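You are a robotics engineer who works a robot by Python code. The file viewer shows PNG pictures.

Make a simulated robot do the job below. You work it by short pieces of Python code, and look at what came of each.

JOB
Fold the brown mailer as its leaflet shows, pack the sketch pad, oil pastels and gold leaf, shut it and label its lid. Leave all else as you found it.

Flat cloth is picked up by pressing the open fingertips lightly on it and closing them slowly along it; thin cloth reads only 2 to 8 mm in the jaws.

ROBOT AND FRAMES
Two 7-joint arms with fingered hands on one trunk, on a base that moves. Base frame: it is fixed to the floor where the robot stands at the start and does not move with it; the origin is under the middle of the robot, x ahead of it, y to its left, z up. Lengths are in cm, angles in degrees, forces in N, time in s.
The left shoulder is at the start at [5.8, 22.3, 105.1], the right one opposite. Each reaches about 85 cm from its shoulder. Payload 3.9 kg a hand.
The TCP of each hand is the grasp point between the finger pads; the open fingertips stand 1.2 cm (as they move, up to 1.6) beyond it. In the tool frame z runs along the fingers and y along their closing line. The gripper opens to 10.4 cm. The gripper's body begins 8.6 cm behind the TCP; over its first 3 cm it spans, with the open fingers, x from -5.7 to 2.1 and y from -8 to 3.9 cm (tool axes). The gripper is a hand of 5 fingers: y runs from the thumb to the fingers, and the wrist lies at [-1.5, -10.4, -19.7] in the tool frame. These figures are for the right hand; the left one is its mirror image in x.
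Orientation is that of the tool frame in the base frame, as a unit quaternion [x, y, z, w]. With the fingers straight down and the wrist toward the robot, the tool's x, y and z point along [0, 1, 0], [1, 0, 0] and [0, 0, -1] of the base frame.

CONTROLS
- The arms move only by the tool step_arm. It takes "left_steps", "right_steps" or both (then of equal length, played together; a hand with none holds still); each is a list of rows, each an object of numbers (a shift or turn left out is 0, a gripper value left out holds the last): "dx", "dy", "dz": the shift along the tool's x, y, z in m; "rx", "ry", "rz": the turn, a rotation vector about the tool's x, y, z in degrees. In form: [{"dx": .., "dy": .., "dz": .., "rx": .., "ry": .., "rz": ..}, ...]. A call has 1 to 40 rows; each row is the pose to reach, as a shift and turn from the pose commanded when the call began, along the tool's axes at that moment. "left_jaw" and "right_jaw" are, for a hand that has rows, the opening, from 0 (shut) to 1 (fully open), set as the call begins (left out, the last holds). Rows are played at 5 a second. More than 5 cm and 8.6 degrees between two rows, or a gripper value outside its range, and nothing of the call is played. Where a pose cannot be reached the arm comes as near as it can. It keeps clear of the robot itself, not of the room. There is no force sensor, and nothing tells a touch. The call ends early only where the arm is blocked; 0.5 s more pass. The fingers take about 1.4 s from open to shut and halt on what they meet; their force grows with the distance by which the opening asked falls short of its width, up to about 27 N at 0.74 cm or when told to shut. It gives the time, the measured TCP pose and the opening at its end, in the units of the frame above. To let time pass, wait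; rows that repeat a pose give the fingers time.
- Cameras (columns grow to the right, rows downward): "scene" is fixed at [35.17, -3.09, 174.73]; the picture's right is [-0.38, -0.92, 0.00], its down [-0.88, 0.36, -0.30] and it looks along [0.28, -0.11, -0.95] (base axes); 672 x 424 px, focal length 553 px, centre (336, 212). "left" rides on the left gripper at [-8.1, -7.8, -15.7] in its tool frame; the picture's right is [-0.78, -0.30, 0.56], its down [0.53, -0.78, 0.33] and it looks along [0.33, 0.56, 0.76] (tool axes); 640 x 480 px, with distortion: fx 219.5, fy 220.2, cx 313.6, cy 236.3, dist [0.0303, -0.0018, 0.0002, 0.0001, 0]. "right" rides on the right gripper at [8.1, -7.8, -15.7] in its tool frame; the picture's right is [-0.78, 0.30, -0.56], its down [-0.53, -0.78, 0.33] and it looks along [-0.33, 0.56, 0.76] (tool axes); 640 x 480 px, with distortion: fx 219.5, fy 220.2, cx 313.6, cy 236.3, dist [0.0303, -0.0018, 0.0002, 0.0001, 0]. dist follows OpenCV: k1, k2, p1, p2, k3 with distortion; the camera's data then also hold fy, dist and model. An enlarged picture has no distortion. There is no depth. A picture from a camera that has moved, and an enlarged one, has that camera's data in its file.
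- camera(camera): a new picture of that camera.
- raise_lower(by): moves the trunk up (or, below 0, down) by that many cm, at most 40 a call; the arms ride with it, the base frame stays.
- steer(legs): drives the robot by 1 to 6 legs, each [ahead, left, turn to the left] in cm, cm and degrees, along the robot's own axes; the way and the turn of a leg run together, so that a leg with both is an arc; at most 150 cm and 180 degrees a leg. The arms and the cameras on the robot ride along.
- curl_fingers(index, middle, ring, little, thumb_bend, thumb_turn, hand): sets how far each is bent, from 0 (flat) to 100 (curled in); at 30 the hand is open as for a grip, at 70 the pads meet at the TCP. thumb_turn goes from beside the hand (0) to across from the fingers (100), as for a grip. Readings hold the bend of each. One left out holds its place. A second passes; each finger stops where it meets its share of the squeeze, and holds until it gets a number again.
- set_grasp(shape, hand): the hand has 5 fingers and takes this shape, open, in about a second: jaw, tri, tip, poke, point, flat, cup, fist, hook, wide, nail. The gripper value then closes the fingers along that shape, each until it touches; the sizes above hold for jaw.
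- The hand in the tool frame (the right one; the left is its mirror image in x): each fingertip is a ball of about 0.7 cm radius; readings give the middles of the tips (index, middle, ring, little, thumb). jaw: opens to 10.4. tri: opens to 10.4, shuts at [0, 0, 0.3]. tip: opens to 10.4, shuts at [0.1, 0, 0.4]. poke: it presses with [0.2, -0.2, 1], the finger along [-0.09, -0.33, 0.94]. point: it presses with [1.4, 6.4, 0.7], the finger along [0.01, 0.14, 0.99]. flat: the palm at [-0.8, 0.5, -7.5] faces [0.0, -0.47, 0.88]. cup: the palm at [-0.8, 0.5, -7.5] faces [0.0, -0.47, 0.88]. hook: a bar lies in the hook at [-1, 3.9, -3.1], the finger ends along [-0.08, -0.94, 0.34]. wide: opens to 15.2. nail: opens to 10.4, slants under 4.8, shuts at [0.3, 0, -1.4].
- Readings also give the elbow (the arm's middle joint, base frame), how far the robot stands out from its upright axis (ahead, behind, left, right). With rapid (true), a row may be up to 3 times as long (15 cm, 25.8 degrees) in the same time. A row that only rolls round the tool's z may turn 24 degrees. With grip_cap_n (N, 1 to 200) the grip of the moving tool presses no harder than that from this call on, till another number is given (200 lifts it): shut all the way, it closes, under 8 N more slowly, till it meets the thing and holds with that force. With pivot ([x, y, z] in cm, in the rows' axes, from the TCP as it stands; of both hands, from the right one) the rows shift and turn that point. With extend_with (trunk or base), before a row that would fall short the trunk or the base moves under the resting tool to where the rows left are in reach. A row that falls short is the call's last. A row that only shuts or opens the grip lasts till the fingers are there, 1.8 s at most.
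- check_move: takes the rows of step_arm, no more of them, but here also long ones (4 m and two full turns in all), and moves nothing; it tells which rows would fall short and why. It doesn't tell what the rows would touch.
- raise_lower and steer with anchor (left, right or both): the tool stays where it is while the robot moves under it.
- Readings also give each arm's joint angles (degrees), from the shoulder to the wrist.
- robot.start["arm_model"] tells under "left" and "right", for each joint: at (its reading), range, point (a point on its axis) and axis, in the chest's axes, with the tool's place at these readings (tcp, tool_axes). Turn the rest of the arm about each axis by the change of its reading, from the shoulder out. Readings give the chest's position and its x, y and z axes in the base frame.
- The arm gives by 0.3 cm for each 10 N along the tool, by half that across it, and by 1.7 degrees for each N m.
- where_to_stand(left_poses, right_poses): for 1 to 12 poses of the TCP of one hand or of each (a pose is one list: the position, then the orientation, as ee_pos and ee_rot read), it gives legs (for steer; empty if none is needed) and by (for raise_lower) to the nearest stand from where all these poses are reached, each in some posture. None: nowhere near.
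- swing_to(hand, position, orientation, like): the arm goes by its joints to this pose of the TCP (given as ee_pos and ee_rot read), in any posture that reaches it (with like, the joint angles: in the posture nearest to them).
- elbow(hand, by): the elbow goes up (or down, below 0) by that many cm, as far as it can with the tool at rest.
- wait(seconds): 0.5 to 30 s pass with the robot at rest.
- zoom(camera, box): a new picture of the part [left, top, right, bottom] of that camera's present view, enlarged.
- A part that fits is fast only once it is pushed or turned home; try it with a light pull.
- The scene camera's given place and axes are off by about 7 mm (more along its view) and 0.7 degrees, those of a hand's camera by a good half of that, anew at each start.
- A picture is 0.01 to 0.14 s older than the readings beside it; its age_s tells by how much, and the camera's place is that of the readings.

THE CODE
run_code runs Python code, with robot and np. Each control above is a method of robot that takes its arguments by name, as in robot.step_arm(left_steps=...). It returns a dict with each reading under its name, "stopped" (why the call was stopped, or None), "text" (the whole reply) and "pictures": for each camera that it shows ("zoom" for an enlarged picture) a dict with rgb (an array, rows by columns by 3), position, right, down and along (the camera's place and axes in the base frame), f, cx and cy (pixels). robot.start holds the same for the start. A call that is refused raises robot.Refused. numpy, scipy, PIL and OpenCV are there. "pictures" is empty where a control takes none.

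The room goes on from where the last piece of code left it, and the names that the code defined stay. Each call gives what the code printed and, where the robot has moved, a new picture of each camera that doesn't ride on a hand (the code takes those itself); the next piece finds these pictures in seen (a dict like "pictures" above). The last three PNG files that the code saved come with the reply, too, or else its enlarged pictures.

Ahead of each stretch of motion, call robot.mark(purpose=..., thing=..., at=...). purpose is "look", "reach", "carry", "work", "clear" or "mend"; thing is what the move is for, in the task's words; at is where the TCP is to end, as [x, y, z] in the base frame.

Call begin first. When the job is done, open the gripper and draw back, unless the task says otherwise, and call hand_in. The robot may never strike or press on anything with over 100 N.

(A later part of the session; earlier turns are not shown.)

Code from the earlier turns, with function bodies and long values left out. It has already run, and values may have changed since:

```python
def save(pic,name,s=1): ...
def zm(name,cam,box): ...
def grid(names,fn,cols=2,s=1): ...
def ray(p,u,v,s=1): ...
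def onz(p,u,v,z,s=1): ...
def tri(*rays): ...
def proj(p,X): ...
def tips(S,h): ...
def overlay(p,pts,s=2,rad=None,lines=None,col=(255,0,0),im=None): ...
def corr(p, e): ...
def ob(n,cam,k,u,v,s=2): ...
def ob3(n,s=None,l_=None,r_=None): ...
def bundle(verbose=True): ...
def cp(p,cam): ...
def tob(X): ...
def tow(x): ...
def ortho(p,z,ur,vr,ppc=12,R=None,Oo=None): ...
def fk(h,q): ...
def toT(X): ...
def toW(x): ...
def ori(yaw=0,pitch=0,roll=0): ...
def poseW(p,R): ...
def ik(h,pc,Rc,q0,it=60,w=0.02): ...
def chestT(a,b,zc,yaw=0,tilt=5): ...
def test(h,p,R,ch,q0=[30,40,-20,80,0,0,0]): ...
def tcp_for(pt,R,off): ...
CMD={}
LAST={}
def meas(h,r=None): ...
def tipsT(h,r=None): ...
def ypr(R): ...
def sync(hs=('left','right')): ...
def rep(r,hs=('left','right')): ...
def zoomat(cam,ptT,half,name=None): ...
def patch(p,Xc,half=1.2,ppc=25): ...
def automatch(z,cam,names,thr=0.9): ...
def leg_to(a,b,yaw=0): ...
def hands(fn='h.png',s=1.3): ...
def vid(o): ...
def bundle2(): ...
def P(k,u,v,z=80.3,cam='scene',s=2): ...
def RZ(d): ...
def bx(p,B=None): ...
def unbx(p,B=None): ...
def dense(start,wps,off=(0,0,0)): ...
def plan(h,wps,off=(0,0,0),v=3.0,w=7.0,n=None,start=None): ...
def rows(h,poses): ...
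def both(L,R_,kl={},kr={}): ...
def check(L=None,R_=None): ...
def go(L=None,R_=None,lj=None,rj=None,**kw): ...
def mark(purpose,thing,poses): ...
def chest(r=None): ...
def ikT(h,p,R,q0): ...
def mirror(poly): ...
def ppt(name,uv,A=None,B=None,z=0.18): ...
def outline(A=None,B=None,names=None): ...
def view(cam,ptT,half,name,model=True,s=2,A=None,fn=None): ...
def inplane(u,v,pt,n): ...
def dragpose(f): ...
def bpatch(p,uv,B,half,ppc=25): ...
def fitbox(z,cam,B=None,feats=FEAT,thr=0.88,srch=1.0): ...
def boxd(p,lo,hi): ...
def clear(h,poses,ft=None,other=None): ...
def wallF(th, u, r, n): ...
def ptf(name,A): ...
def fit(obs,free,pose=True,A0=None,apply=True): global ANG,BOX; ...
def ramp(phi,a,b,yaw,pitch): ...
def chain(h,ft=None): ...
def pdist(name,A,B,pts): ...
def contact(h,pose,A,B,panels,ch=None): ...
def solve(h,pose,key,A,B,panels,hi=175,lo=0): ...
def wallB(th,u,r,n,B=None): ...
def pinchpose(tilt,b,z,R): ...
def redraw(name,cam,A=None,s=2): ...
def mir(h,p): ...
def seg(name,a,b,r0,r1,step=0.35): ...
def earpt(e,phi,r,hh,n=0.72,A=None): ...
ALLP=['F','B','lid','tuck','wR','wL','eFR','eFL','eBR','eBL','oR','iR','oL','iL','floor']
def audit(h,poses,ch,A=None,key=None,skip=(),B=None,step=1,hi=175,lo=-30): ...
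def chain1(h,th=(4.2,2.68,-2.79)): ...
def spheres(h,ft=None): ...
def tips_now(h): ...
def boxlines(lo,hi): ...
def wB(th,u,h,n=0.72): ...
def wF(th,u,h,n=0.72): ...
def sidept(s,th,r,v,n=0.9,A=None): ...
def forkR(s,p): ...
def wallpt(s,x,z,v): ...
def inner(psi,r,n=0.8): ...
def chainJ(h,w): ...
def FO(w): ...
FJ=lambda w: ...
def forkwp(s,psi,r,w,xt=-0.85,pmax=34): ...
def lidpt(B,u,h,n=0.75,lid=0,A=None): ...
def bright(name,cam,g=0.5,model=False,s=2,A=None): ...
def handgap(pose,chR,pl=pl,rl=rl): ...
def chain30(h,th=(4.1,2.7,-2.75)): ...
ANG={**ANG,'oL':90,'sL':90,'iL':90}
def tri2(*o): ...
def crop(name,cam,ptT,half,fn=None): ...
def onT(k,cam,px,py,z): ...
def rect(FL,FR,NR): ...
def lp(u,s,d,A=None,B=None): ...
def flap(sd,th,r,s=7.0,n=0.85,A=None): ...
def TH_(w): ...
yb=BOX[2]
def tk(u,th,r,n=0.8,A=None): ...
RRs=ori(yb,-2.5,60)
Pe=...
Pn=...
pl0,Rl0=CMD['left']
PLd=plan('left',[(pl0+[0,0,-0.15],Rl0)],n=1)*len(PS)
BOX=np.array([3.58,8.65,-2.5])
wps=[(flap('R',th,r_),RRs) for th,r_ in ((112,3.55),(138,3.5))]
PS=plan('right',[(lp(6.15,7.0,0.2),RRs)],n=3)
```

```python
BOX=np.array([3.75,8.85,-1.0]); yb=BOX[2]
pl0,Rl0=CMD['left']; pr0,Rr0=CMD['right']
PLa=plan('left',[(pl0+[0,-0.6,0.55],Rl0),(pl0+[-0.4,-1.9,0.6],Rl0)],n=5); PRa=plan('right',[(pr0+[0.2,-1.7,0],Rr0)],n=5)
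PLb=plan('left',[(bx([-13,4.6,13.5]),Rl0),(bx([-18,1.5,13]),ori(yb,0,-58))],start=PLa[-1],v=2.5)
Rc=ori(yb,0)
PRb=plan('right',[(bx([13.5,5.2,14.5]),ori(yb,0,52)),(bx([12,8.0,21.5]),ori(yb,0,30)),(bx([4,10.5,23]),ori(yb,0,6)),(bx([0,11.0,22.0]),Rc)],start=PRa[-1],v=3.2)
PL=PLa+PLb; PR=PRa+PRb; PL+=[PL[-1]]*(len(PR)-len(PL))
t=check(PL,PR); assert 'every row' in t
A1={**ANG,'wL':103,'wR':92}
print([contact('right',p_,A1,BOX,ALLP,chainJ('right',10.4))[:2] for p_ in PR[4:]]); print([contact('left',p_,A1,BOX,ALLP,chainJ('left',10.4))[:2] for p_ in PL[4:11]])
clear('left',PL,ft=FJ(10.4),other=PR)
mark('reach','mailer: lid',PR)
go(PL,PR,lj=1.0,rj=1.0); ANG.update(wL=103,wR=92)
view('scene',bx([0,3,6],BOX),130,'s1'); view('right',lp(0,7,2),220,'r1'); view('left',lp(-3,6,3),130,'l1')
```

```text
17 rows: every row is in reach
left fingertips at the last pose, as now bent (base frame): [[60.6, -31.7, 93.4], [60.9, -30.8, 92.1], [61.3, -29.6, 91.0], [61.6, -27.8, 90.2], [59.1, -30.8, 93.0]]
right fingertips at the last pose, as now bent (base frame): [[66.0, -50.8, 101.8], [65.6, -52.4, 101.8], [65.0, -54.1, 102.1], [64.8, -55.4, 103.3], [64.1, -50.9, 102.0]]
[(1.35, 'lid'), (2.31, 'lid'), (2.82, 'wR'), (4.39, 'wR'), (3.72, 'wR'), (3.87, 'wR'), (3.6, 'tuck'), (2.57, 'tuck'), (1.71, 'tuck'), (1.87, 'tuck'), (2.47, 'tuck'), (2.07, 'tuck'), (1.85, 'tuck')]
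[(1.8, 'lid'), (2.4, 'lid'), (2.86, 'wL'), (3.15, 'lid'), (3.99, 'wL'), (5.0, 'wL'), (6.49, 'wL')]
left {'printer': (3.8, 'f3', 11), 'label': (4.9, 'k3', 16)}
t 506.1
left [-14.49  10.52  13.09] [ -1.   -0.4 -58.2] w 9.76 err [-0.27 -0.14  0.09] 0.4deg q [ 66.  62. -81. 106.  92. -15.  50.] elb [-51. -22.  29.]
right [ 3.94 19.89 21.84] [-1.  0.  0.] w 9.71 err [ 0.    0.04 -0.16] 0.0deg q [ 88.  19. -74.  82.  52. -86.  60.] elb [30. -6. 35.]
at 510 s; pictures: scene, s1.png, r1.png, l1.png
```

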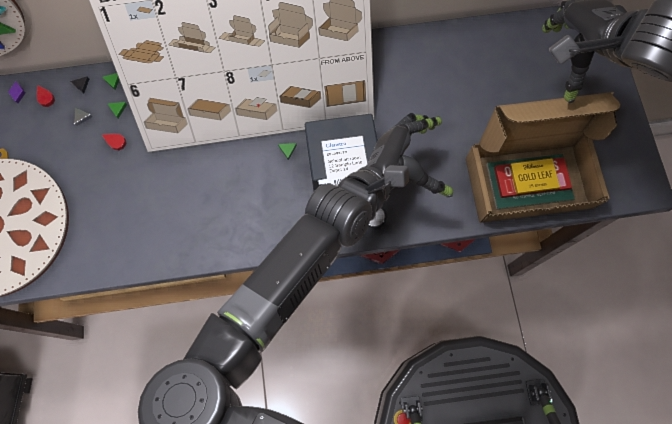

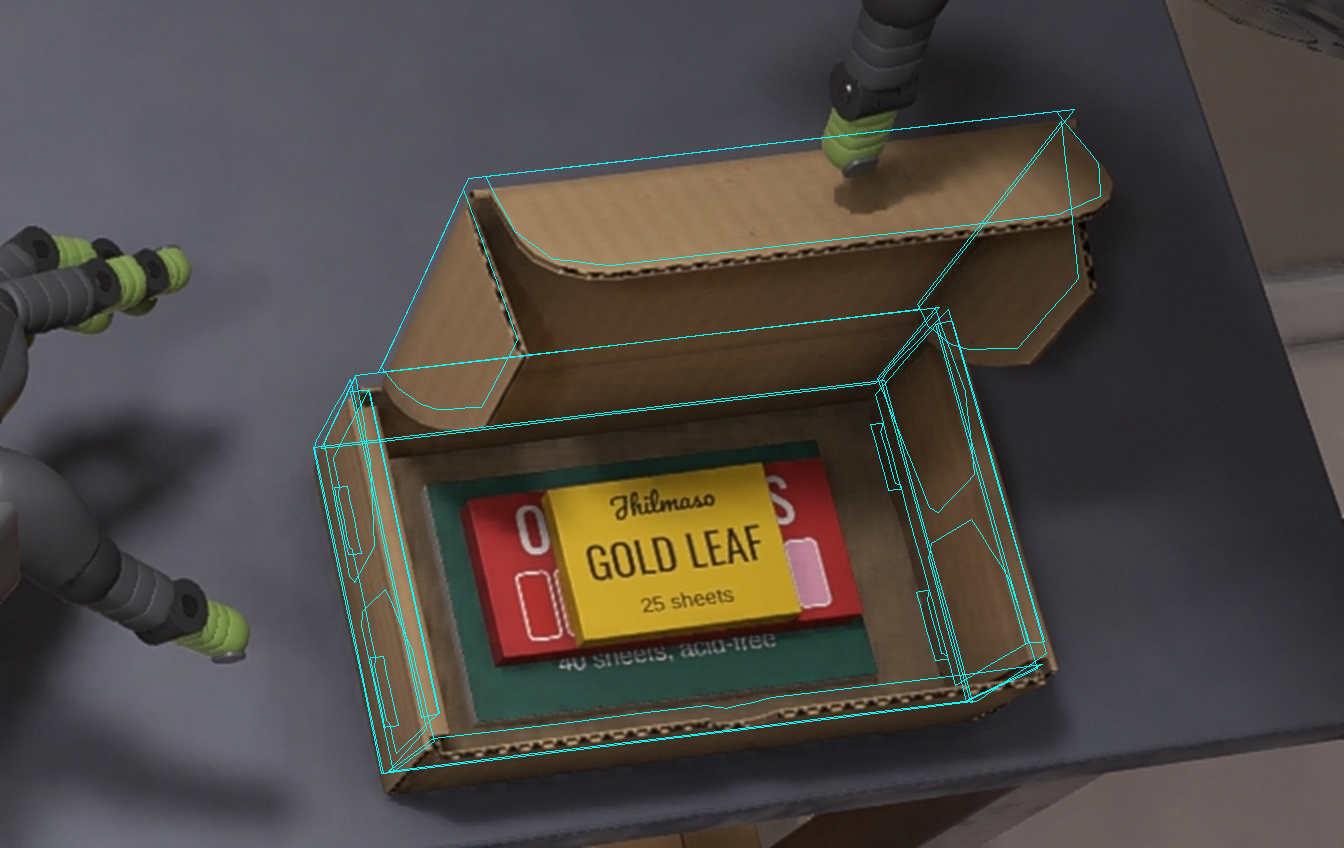

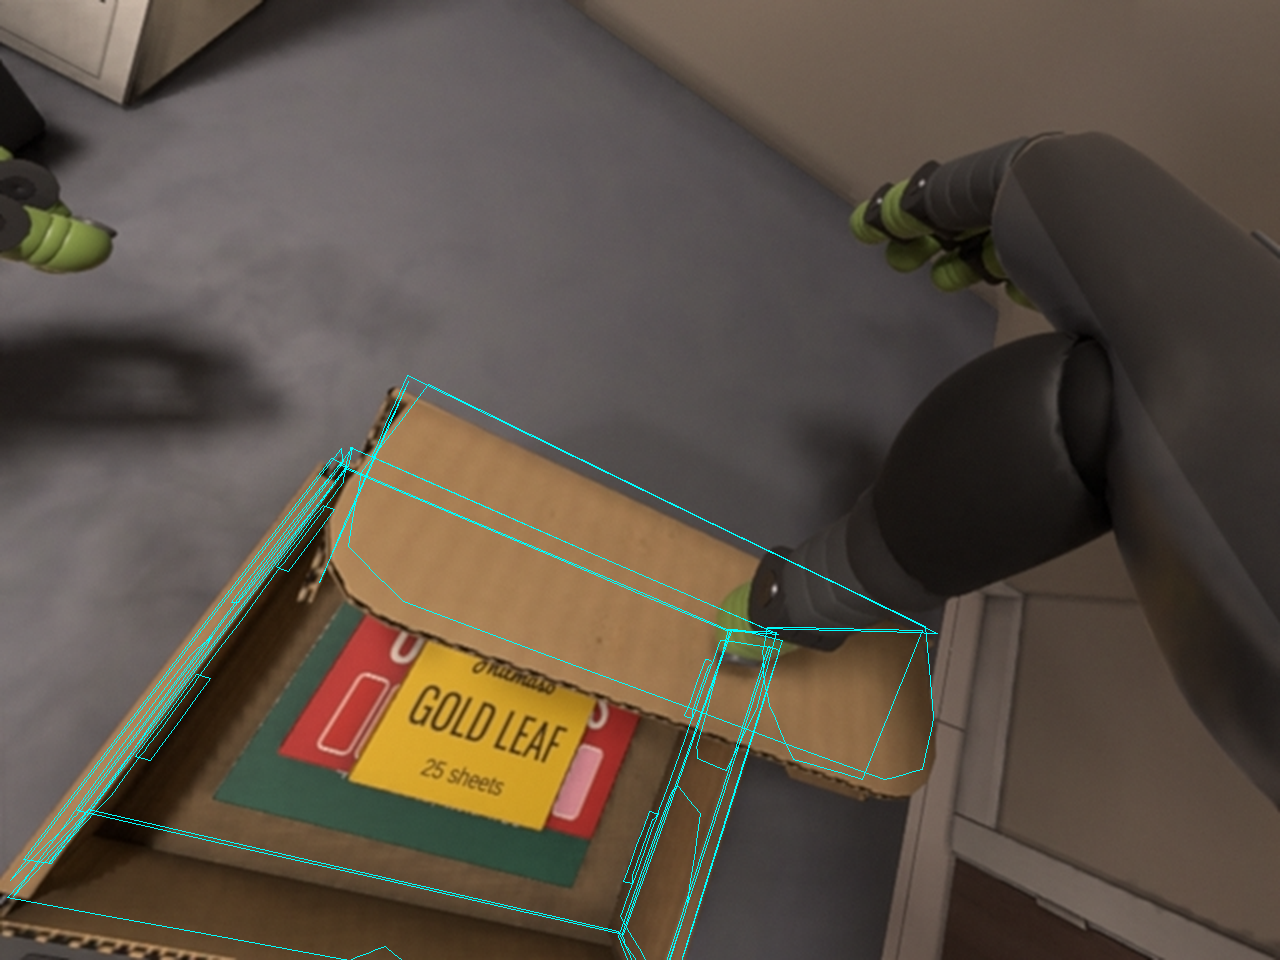

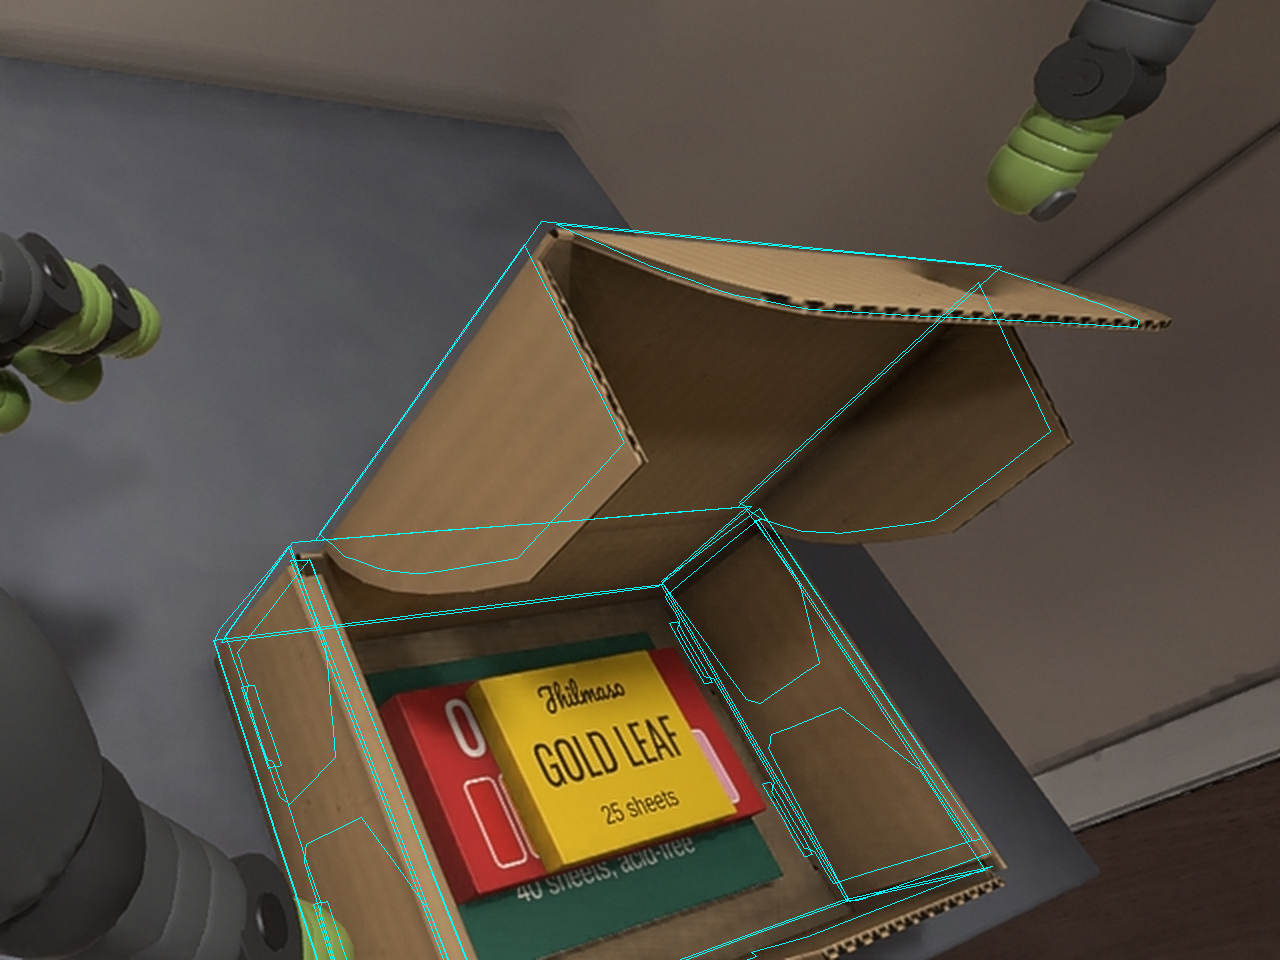

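```python
obs=[('s1','scene','floor',(-10.36,-6.08),388,794),('s1','scene','lid',(-9.28,23.35),472,192),('s1','scene','F',(10.1,-11.57),1046,678),('s1','scene','wR',(13.82,21.05),1096,292),('s1','scene','wL',(-13.82,21.05),526,358),
('l1','left','lid',(-9.28,23.35),553,234),('l1','left','wL',(-13.82,21.05),645,461),('l1','left','wR',(13.82,21.05),1070,440)]
fit(obs,['lid','wL','wR'])
view('scene',bx([0,0,7]),50,'s2'); view('left',bx([0,2,9]),130,'l2'); view('right',bx([0,2,9]),150,'r2')
```

```text
{'lid': -1.8, 'wL': 104.61, 'wR': 87.16} [ 3.77  8.25 -0.58] res [0.06 0.08 0.11 0.11 0.11 0.12 0.06 0.07]
at 515 s; pictures: s2.png, l2.png, r2.png
```

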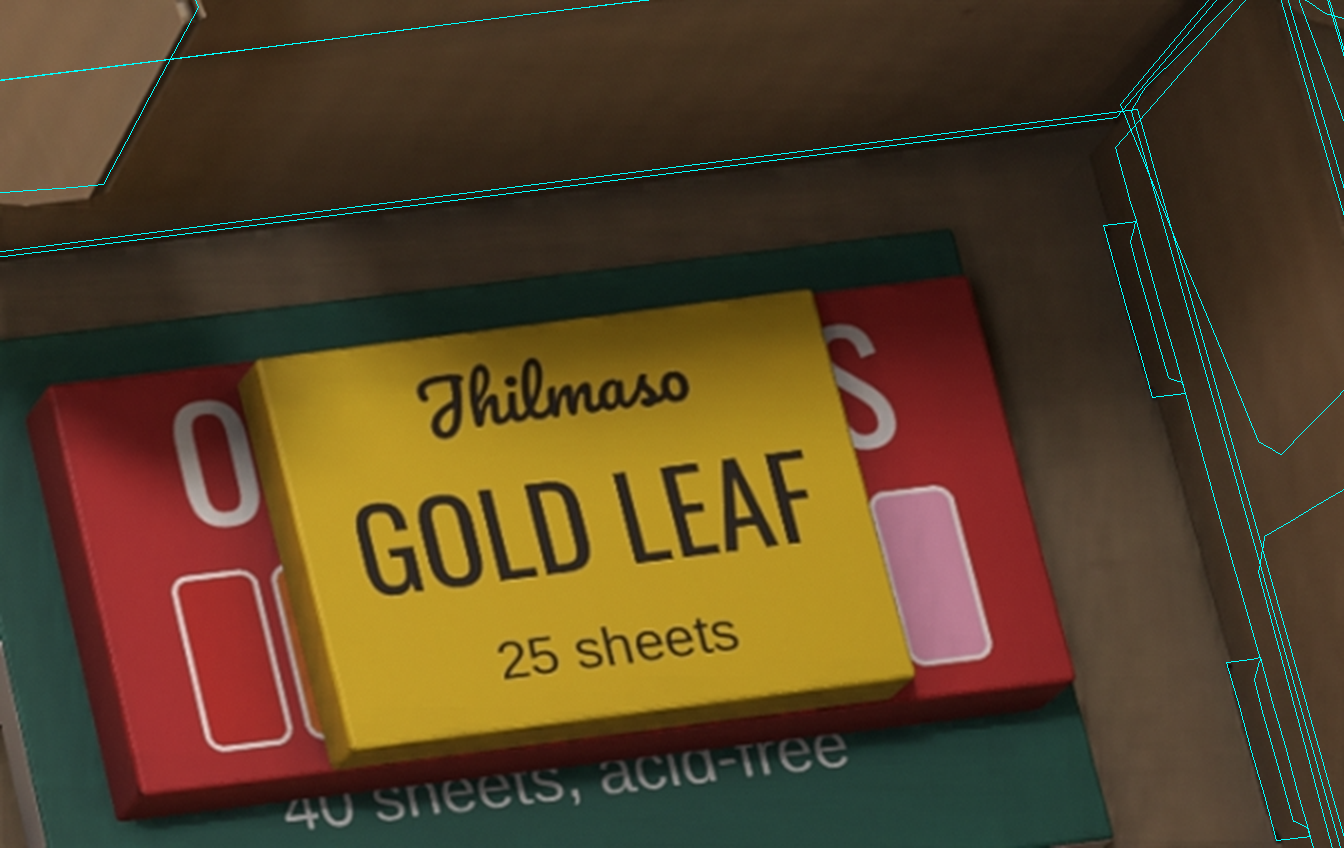

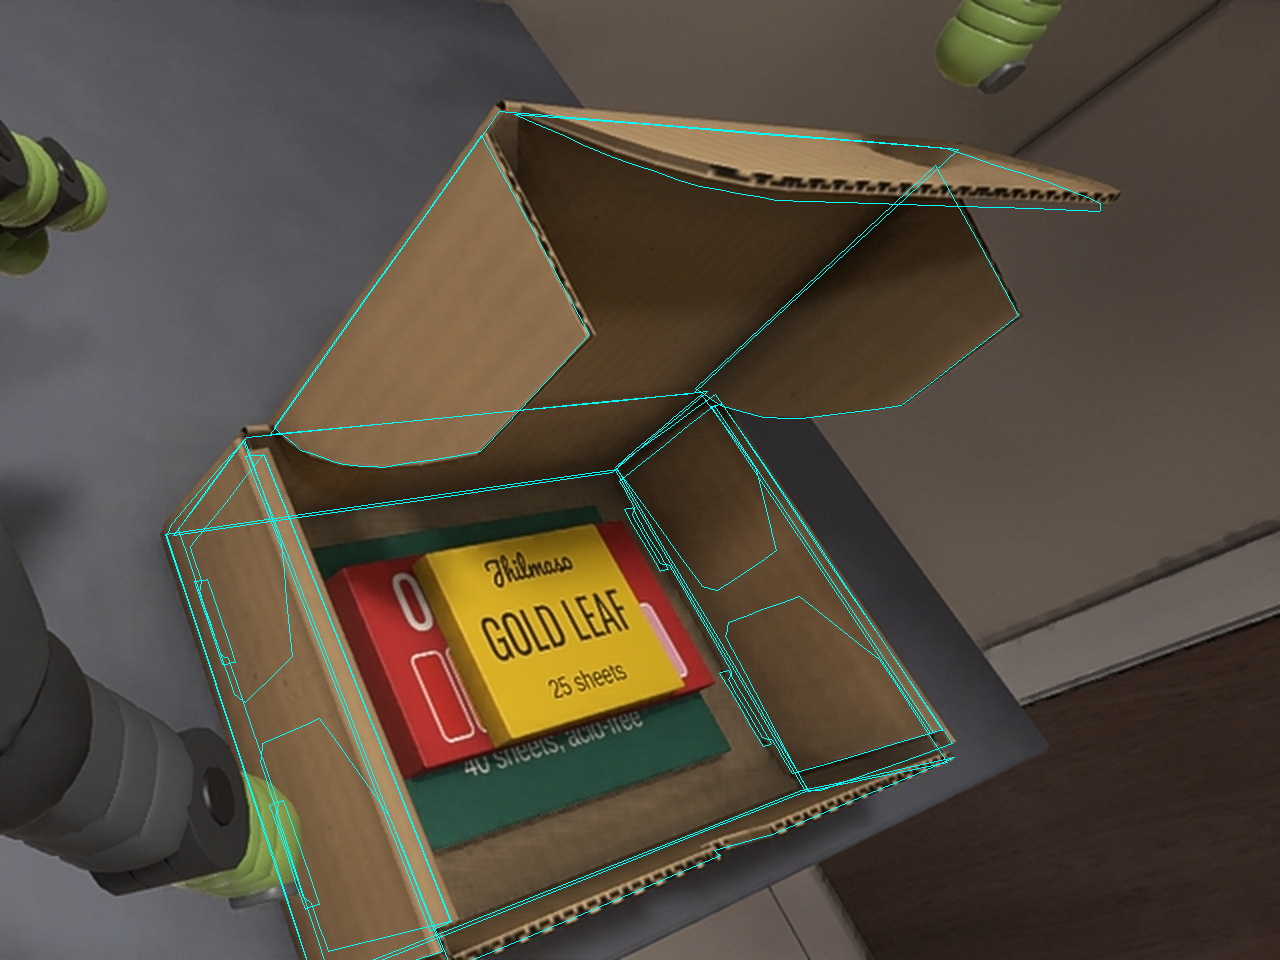

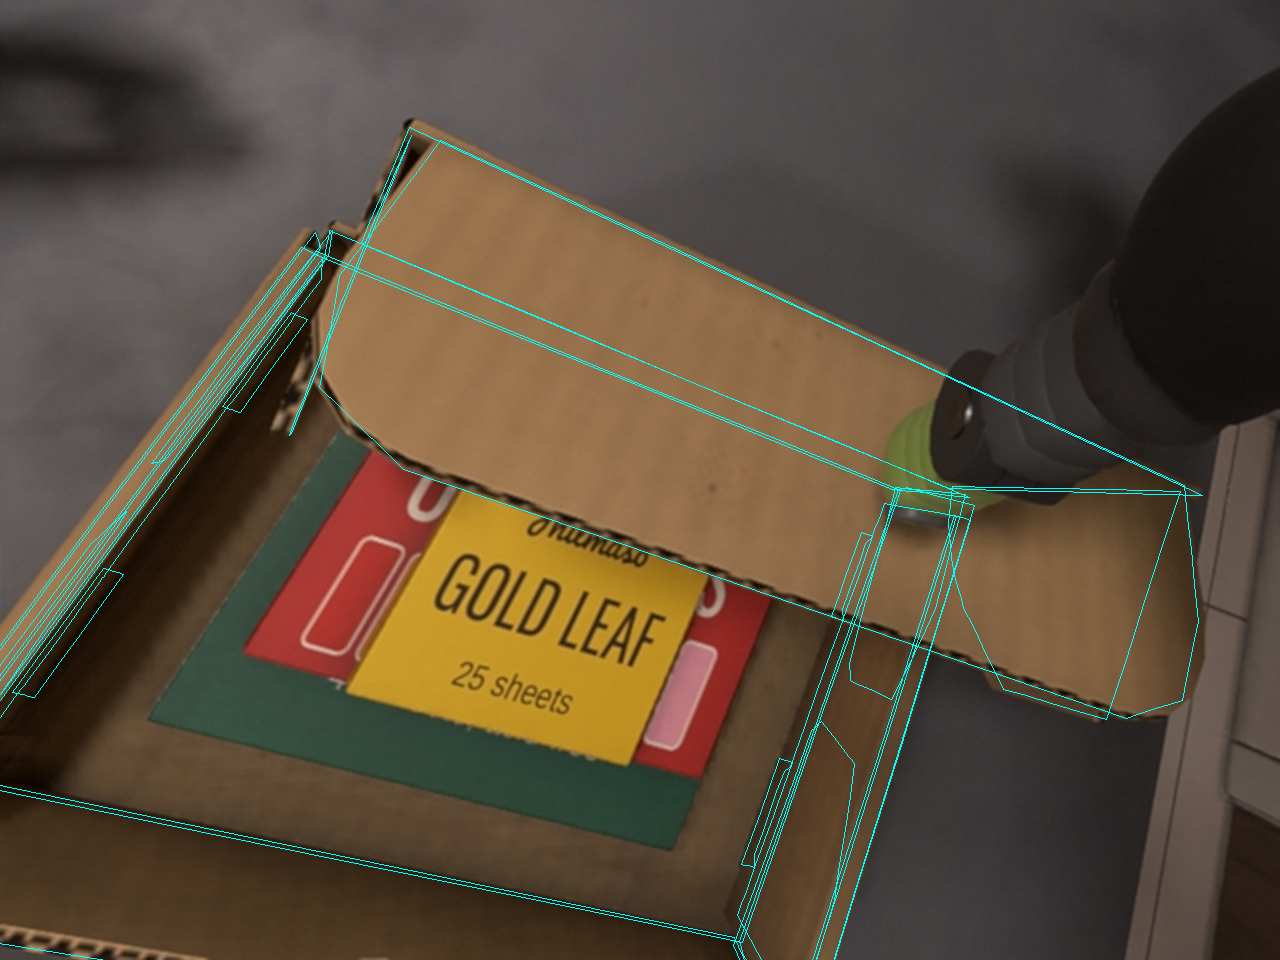

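```python
yb=BOX[2]
def AL(phi,th=None):
    A=dict(ANG); A['lid']=phi+90-A['B']
    if th is not None: A['tuck']=th
    return A
def thumbpose(phi,th,r,pitch,w,u=0,n=0.8):
    R=ori(yb,pitch); return tcp_for(tk(u,th,r,n,AL(phi)),R,TH_(w)),R
def lidcoord(x,phi):
    A=AL(phi); o=lp(0,0,0,A); es=lp(0,1,0,A)-o; ed=lp(0,0,1,A)-o; eu=lp(1,0,0,A)-o
    return np.array([(x-o)@eu,(x-o)@es,(x-o)@ed])
w1=8.0
PH=np.linspace(-5.4,56,10); W=[]
for i,ph in enumerate(PH):
    f=i/9; th=68+10*f; r=3.8-0.75*f; pit=np.interp(f,[0,1],[-2,-13])
    p,R=thumbpose(ph,th,r,pit,w1); W.append((p,R))
    fm=p+R@FO(w1)
    print(round(ph),unbx(p+R@TH_(w1)).round(1),'fing',lidcoord(fm,ph).round(2),contact('right',(p,R),AL(ph,th),BOX,[q for q in ALLP if q!='tuck'],chainJ('right',w1))[:3],contact('right',(p,R),AL(ph,th),BOX,['tuck'],chainJ('right',w1))[:3])
pre=thumbpose(-5.4,68,3.7,-1,w1,n=1.6)
P1=plan('right',[pre]+W,v=1.6)
check(None,P1); clear('right',P1)
print(unbx(ppt('F',[(3,-11.57)])[0]),unbx(lp(0,0,0)))
for ph,th in [(56,78),(58,100),(62,100),(66,100),(70,100),(66,105),(66,95),(66,90),(75,95),(93,85)]:
    print(ph,th,unbx(tk(0,th,4.85,0.09,AL(ph))).round(2))
```

```text
-5 [ 0.   4.6 19.8] fing [ 0.   14.5  -6.29] (3.01, 'lid', 'Ta0.0') (-0.12, 'tuck', 'Ta0.0')
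1 [ 0.   2.9 19.4] fing [ 0.   13.07 -6.31] (2.93, 'lid', 'Ta0.0') (-0.12, 'tuck', 'Ta0.0')
8 [ 0.   1.4 18.8] fing [ 0.   11.66 -6.14] (2.85, 'lid', 'Ta0.0') (-0.11, 'tuck', 'Ta0.0')
15 [ 0.  -0.1 18. ] fing [ 0.   10.29 -5.79] (2.78, 'lid', 'Ta0.0') (-0.11, 'tuck', 'Ta0.0')
22 [-0.  -1.5 17.1] fing [-0.    8.99 -5.27] (2.7, 'lid', 'Ta0.0') (-0.11, 'tuck', 'Ta0.0')
29 [ 0.  -2.7 16. ] fing [ 0.    7.79 -4.59] (2.62, 'lid', 'Ta0.0') (-0.1, 'tuck', 'Ta0.0')
36 [ 0.  -3.8 14.8] fing [-0.    6.7  -3.76] (2.54, 'lid', 'Ta0.0') (-0.1, 'tuck', 'Ta0.0')
42 [ 0.  -4.7 13.5] fing [-0.    5.75 -2.8 ] (1.97, 'lid', 'Id0.0') (-0.1, 'tuck', 'Ta0.0')
49 [ 0.  -5.5 12.1] fing [-0.    4.94 -1.73] (0.9, 'lid', 'Id0.0') (-0.09, 'tuck', 'Ta0.0')
56 [-0.  -6.1 10.7] fing [-0.    4.31 -0.57] (-0.26, 'lid', 'Id0.0') (-0.09, 'tuck', 'Ta0.0')
13 rows: every row is in reach
right fingertips at the last pose, as now bent (base frame): [[58.0, -48.6, 88.4], [57.5, -50.2, 88.4], [57.3, -51.8, 88.7], [57.0, -53.4, 90.6], [46.7, -46.0, 91.2]]
right {}
[ 3.   -6.54  5.59] [-0.    6.45  5.6 ]
56 78 [-0.   -6.89  8.92]
58 100 [-0.   -5.47  7.41]
62 100 [-0.   -5.57  6.58]
66 100 [ 0.   -5.6   5.74]
70 100 [-0.   -5.59  4.9 ]
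66 105 [ 0.   -5.19  5.65]
66 95 [ 0.   -6.01  5.87]
66 90 [ 0.   -6.4   6.03]
75 95 [-0.   -5.9   3.92]
93 85 [-0.   -5.62  0.17]
at 517 s; pictures: scene
```

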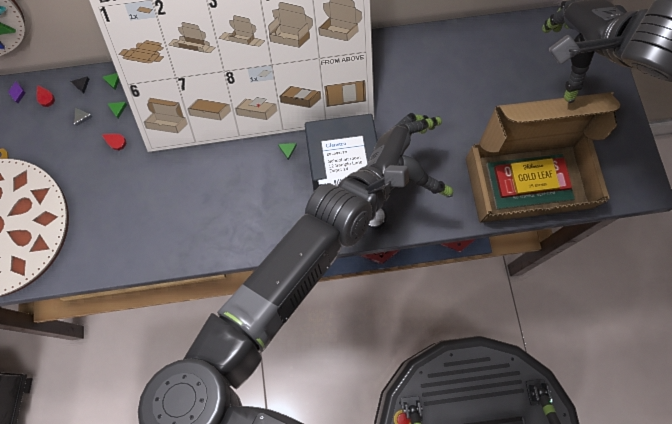

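```python
w1=8.2; W=[]
for i,ph in enumerate(PH):
    f=i/9; W.append(thumbpose(ph,68+10*f,3.8-0.75*f,np.interp(f,[0,1],[-2,-13]),w1))
pre=thumbpose(-5.4,68,3.7,-1,w1,n=1.6)
P1=plan('right',[pre]+W[:7],v=1.3)
mark('work','lid of the brown mailer',P1)
go(None,P1,rj=w1/10.4)
print(unbx(tipsT('right')[4]))
A_=AL(PH[6],75)
view('scene',bx([0,0,7]),90,'s2',A=A_); view('left',bx([0,0,9]),140,'l2',A=A_); view('right',bx([0,0,7]),170,'r2',A=A_)
```

```text
t 519.8
left [-14.49  10.53  13.1 ] [ -1.   -0.4 -58.2] w 9.76 err [-0.27 -0.13  0.1 ] 0.4deg q [ 66.  62. -81. 106.  92. -15.  50.] elb [-51. -22.  29.]
right [ 3.89  9.27 14.38] [-0.6 -9.5 -0.1] w 7.99 err [ 0.11 -0.09  0.02] 0.2deg q [ 80.  25. -76. 101.  54. -92.  71.] elb [33. -8. 30.]
[ 0.16 -3.84 14.85]
at 524 s; pictures: scene, s2.png, l2.png, r2.png
```

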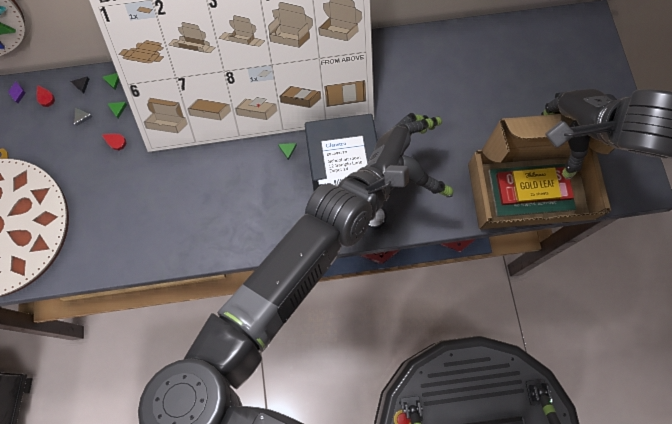

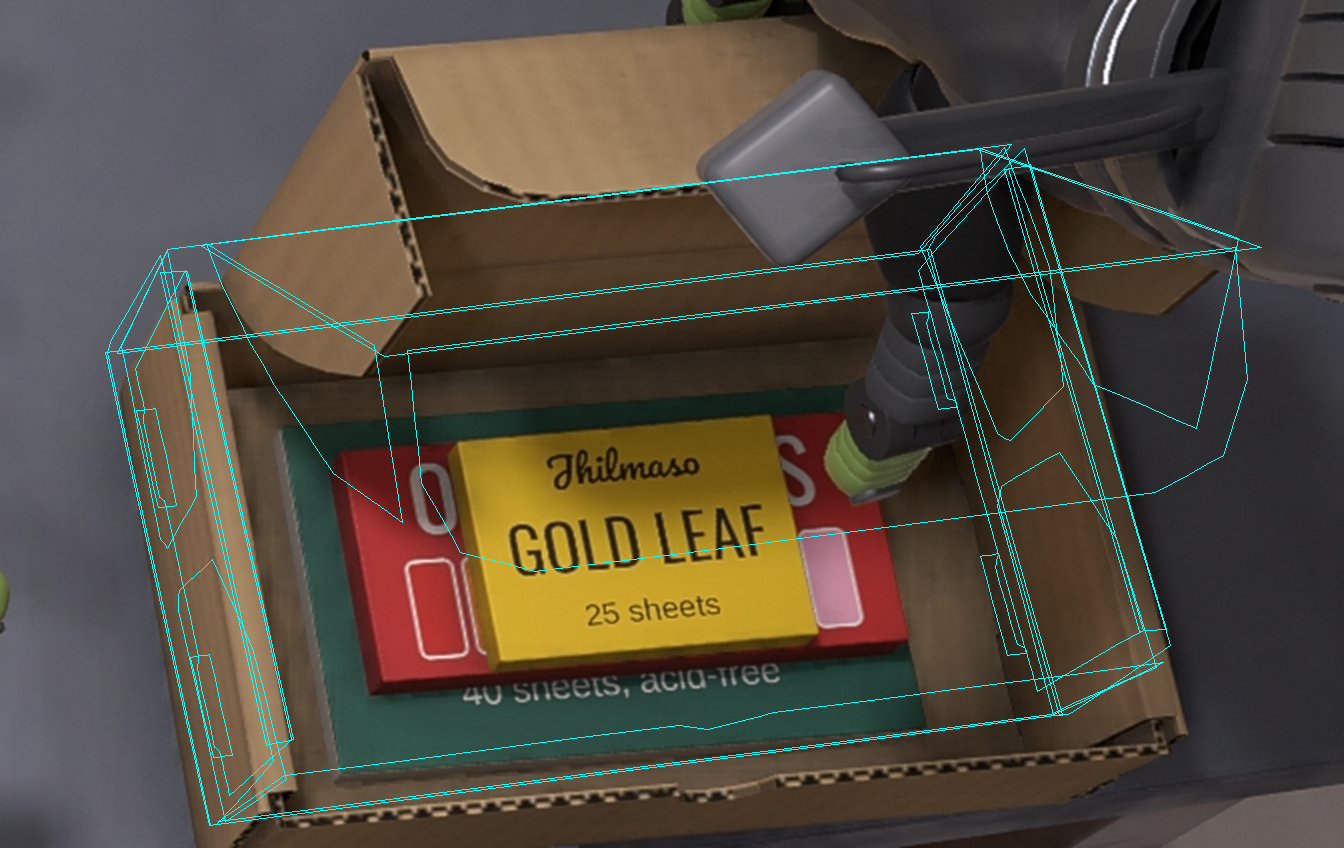

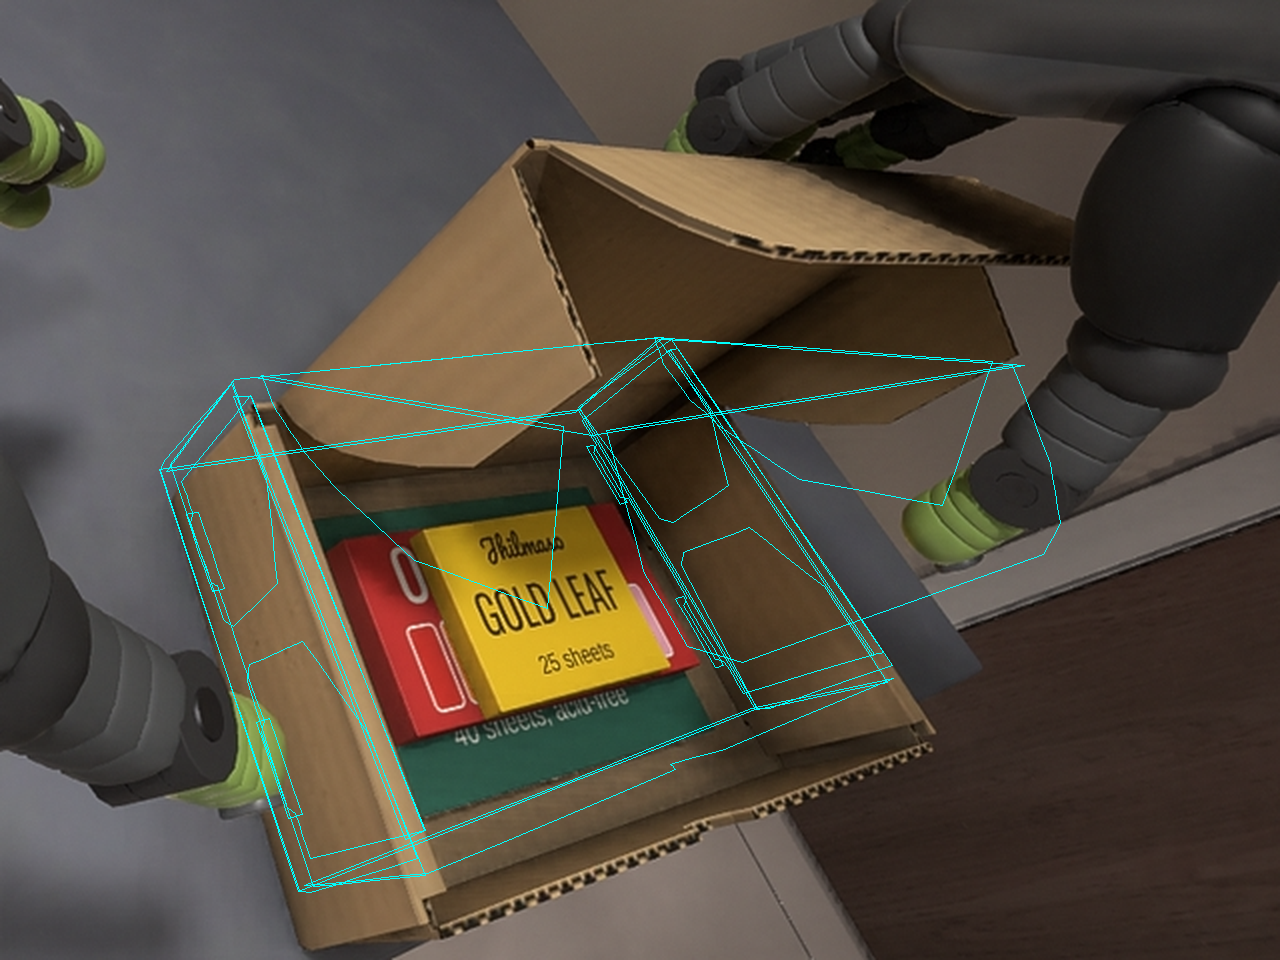

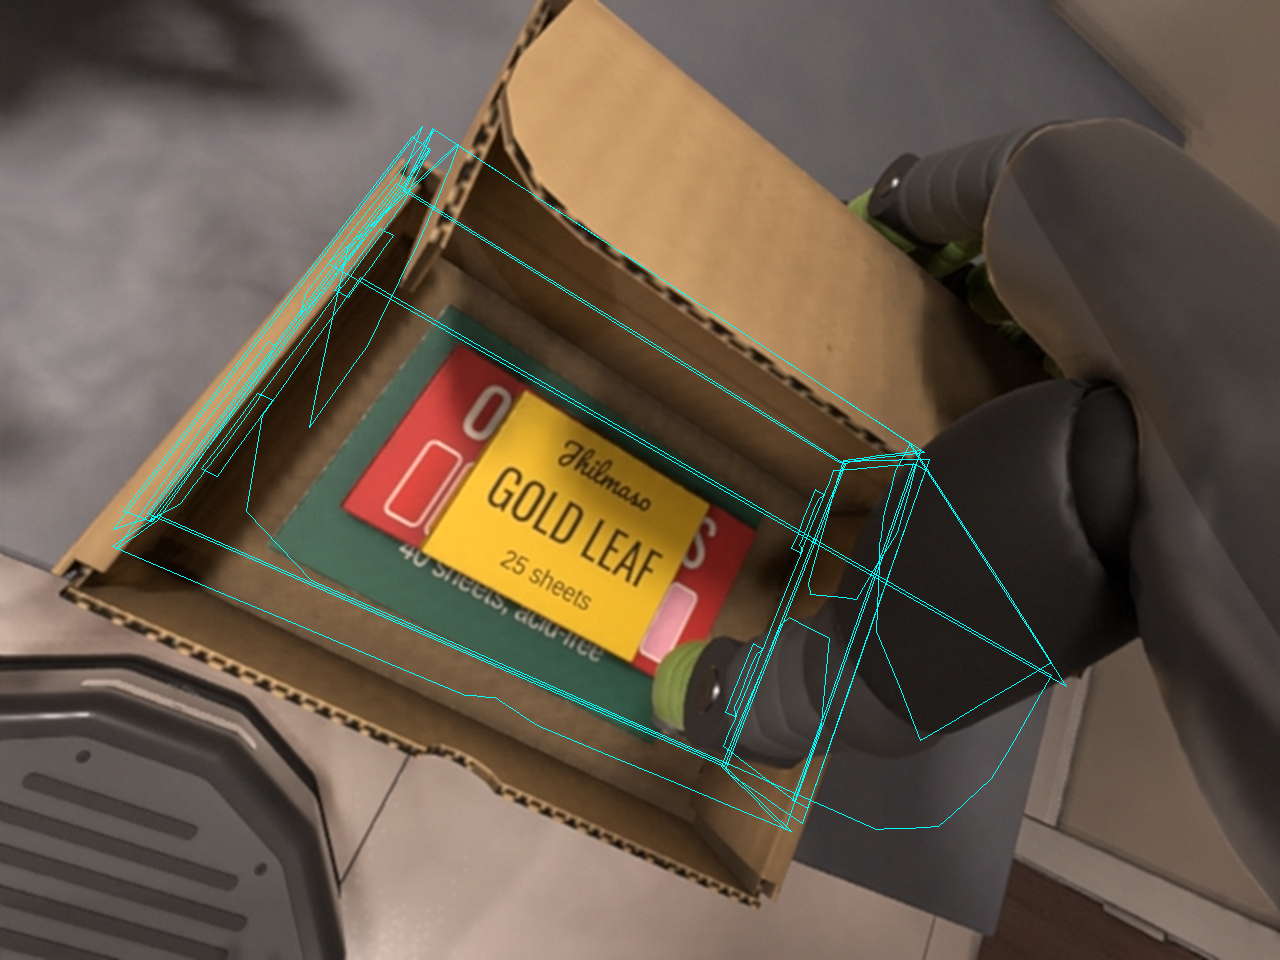

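```python
obs=[('s2','scene','F',(10.1,-11.57),1165,748),('s2','scene','F',(-10.1,-11.57),283,823),('s2','scene','B',(-10.07,11.57),192,289),('s2','scene','lid',(-9.28,23.35),365,57),('s2','scene','wL',(-13.82,21.05),425,297),('s2','scene','tuck',(-6.6,28.2),530,198),
('l2','left','F',(10.1,-11.57),928,745),('l2','left','F',(-10.1,-11.57),437,932),('l2','left','B',(-10.07,11.57),250,410),('l2','left','lid',(-9.28,23.35),533,148),('l2','left','wL',(-13.82,21.05),597,377),('l2','left','wR',(13.82,21.05),1017,354),('l2','left','tuck',(-6.6,28.2),778,256),
('r2','right','F',(-10.1,-11.57),67,593),('r2','right','F',(10.1,-11.57),760,901),('r2','right','B',(-10.07,11.57),425,167)]
fit(obs,['lid','wL','wR','tuck','F','B'])
view('scene',bx([0,0,7]),100,'s2'); view('left',bx([0,0,9]),140,'l2'); view('right',bx([0,0,9]),190,'r2')
print(np.array([unbx(x) for x in tipsT('right')]).round(1))
```

```text
{'lid': -5.05, 'wL': 103.01, 'wR': 84.7, 'tuck': 64.98, 'F': 75.48, 'B': 95.17} [ 3.82  7.6  -3.06] res [0.18 0.04 0.05 0.07 0.09 0.8  0.03 0.02 0.16 0.09 0.1  0.03 0.47 0.13 0.12 0.18]
[[-0.8  6.3 13.2]
 [ 0.9  6.4 13.2]
 [ 2.4  6.5 13.6]
 [ 4.   6.9 15. ]
 [ 0.2 -3.2 14.8]]
at 529 s; pictures: s2.png, l2.png, r2.png
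```

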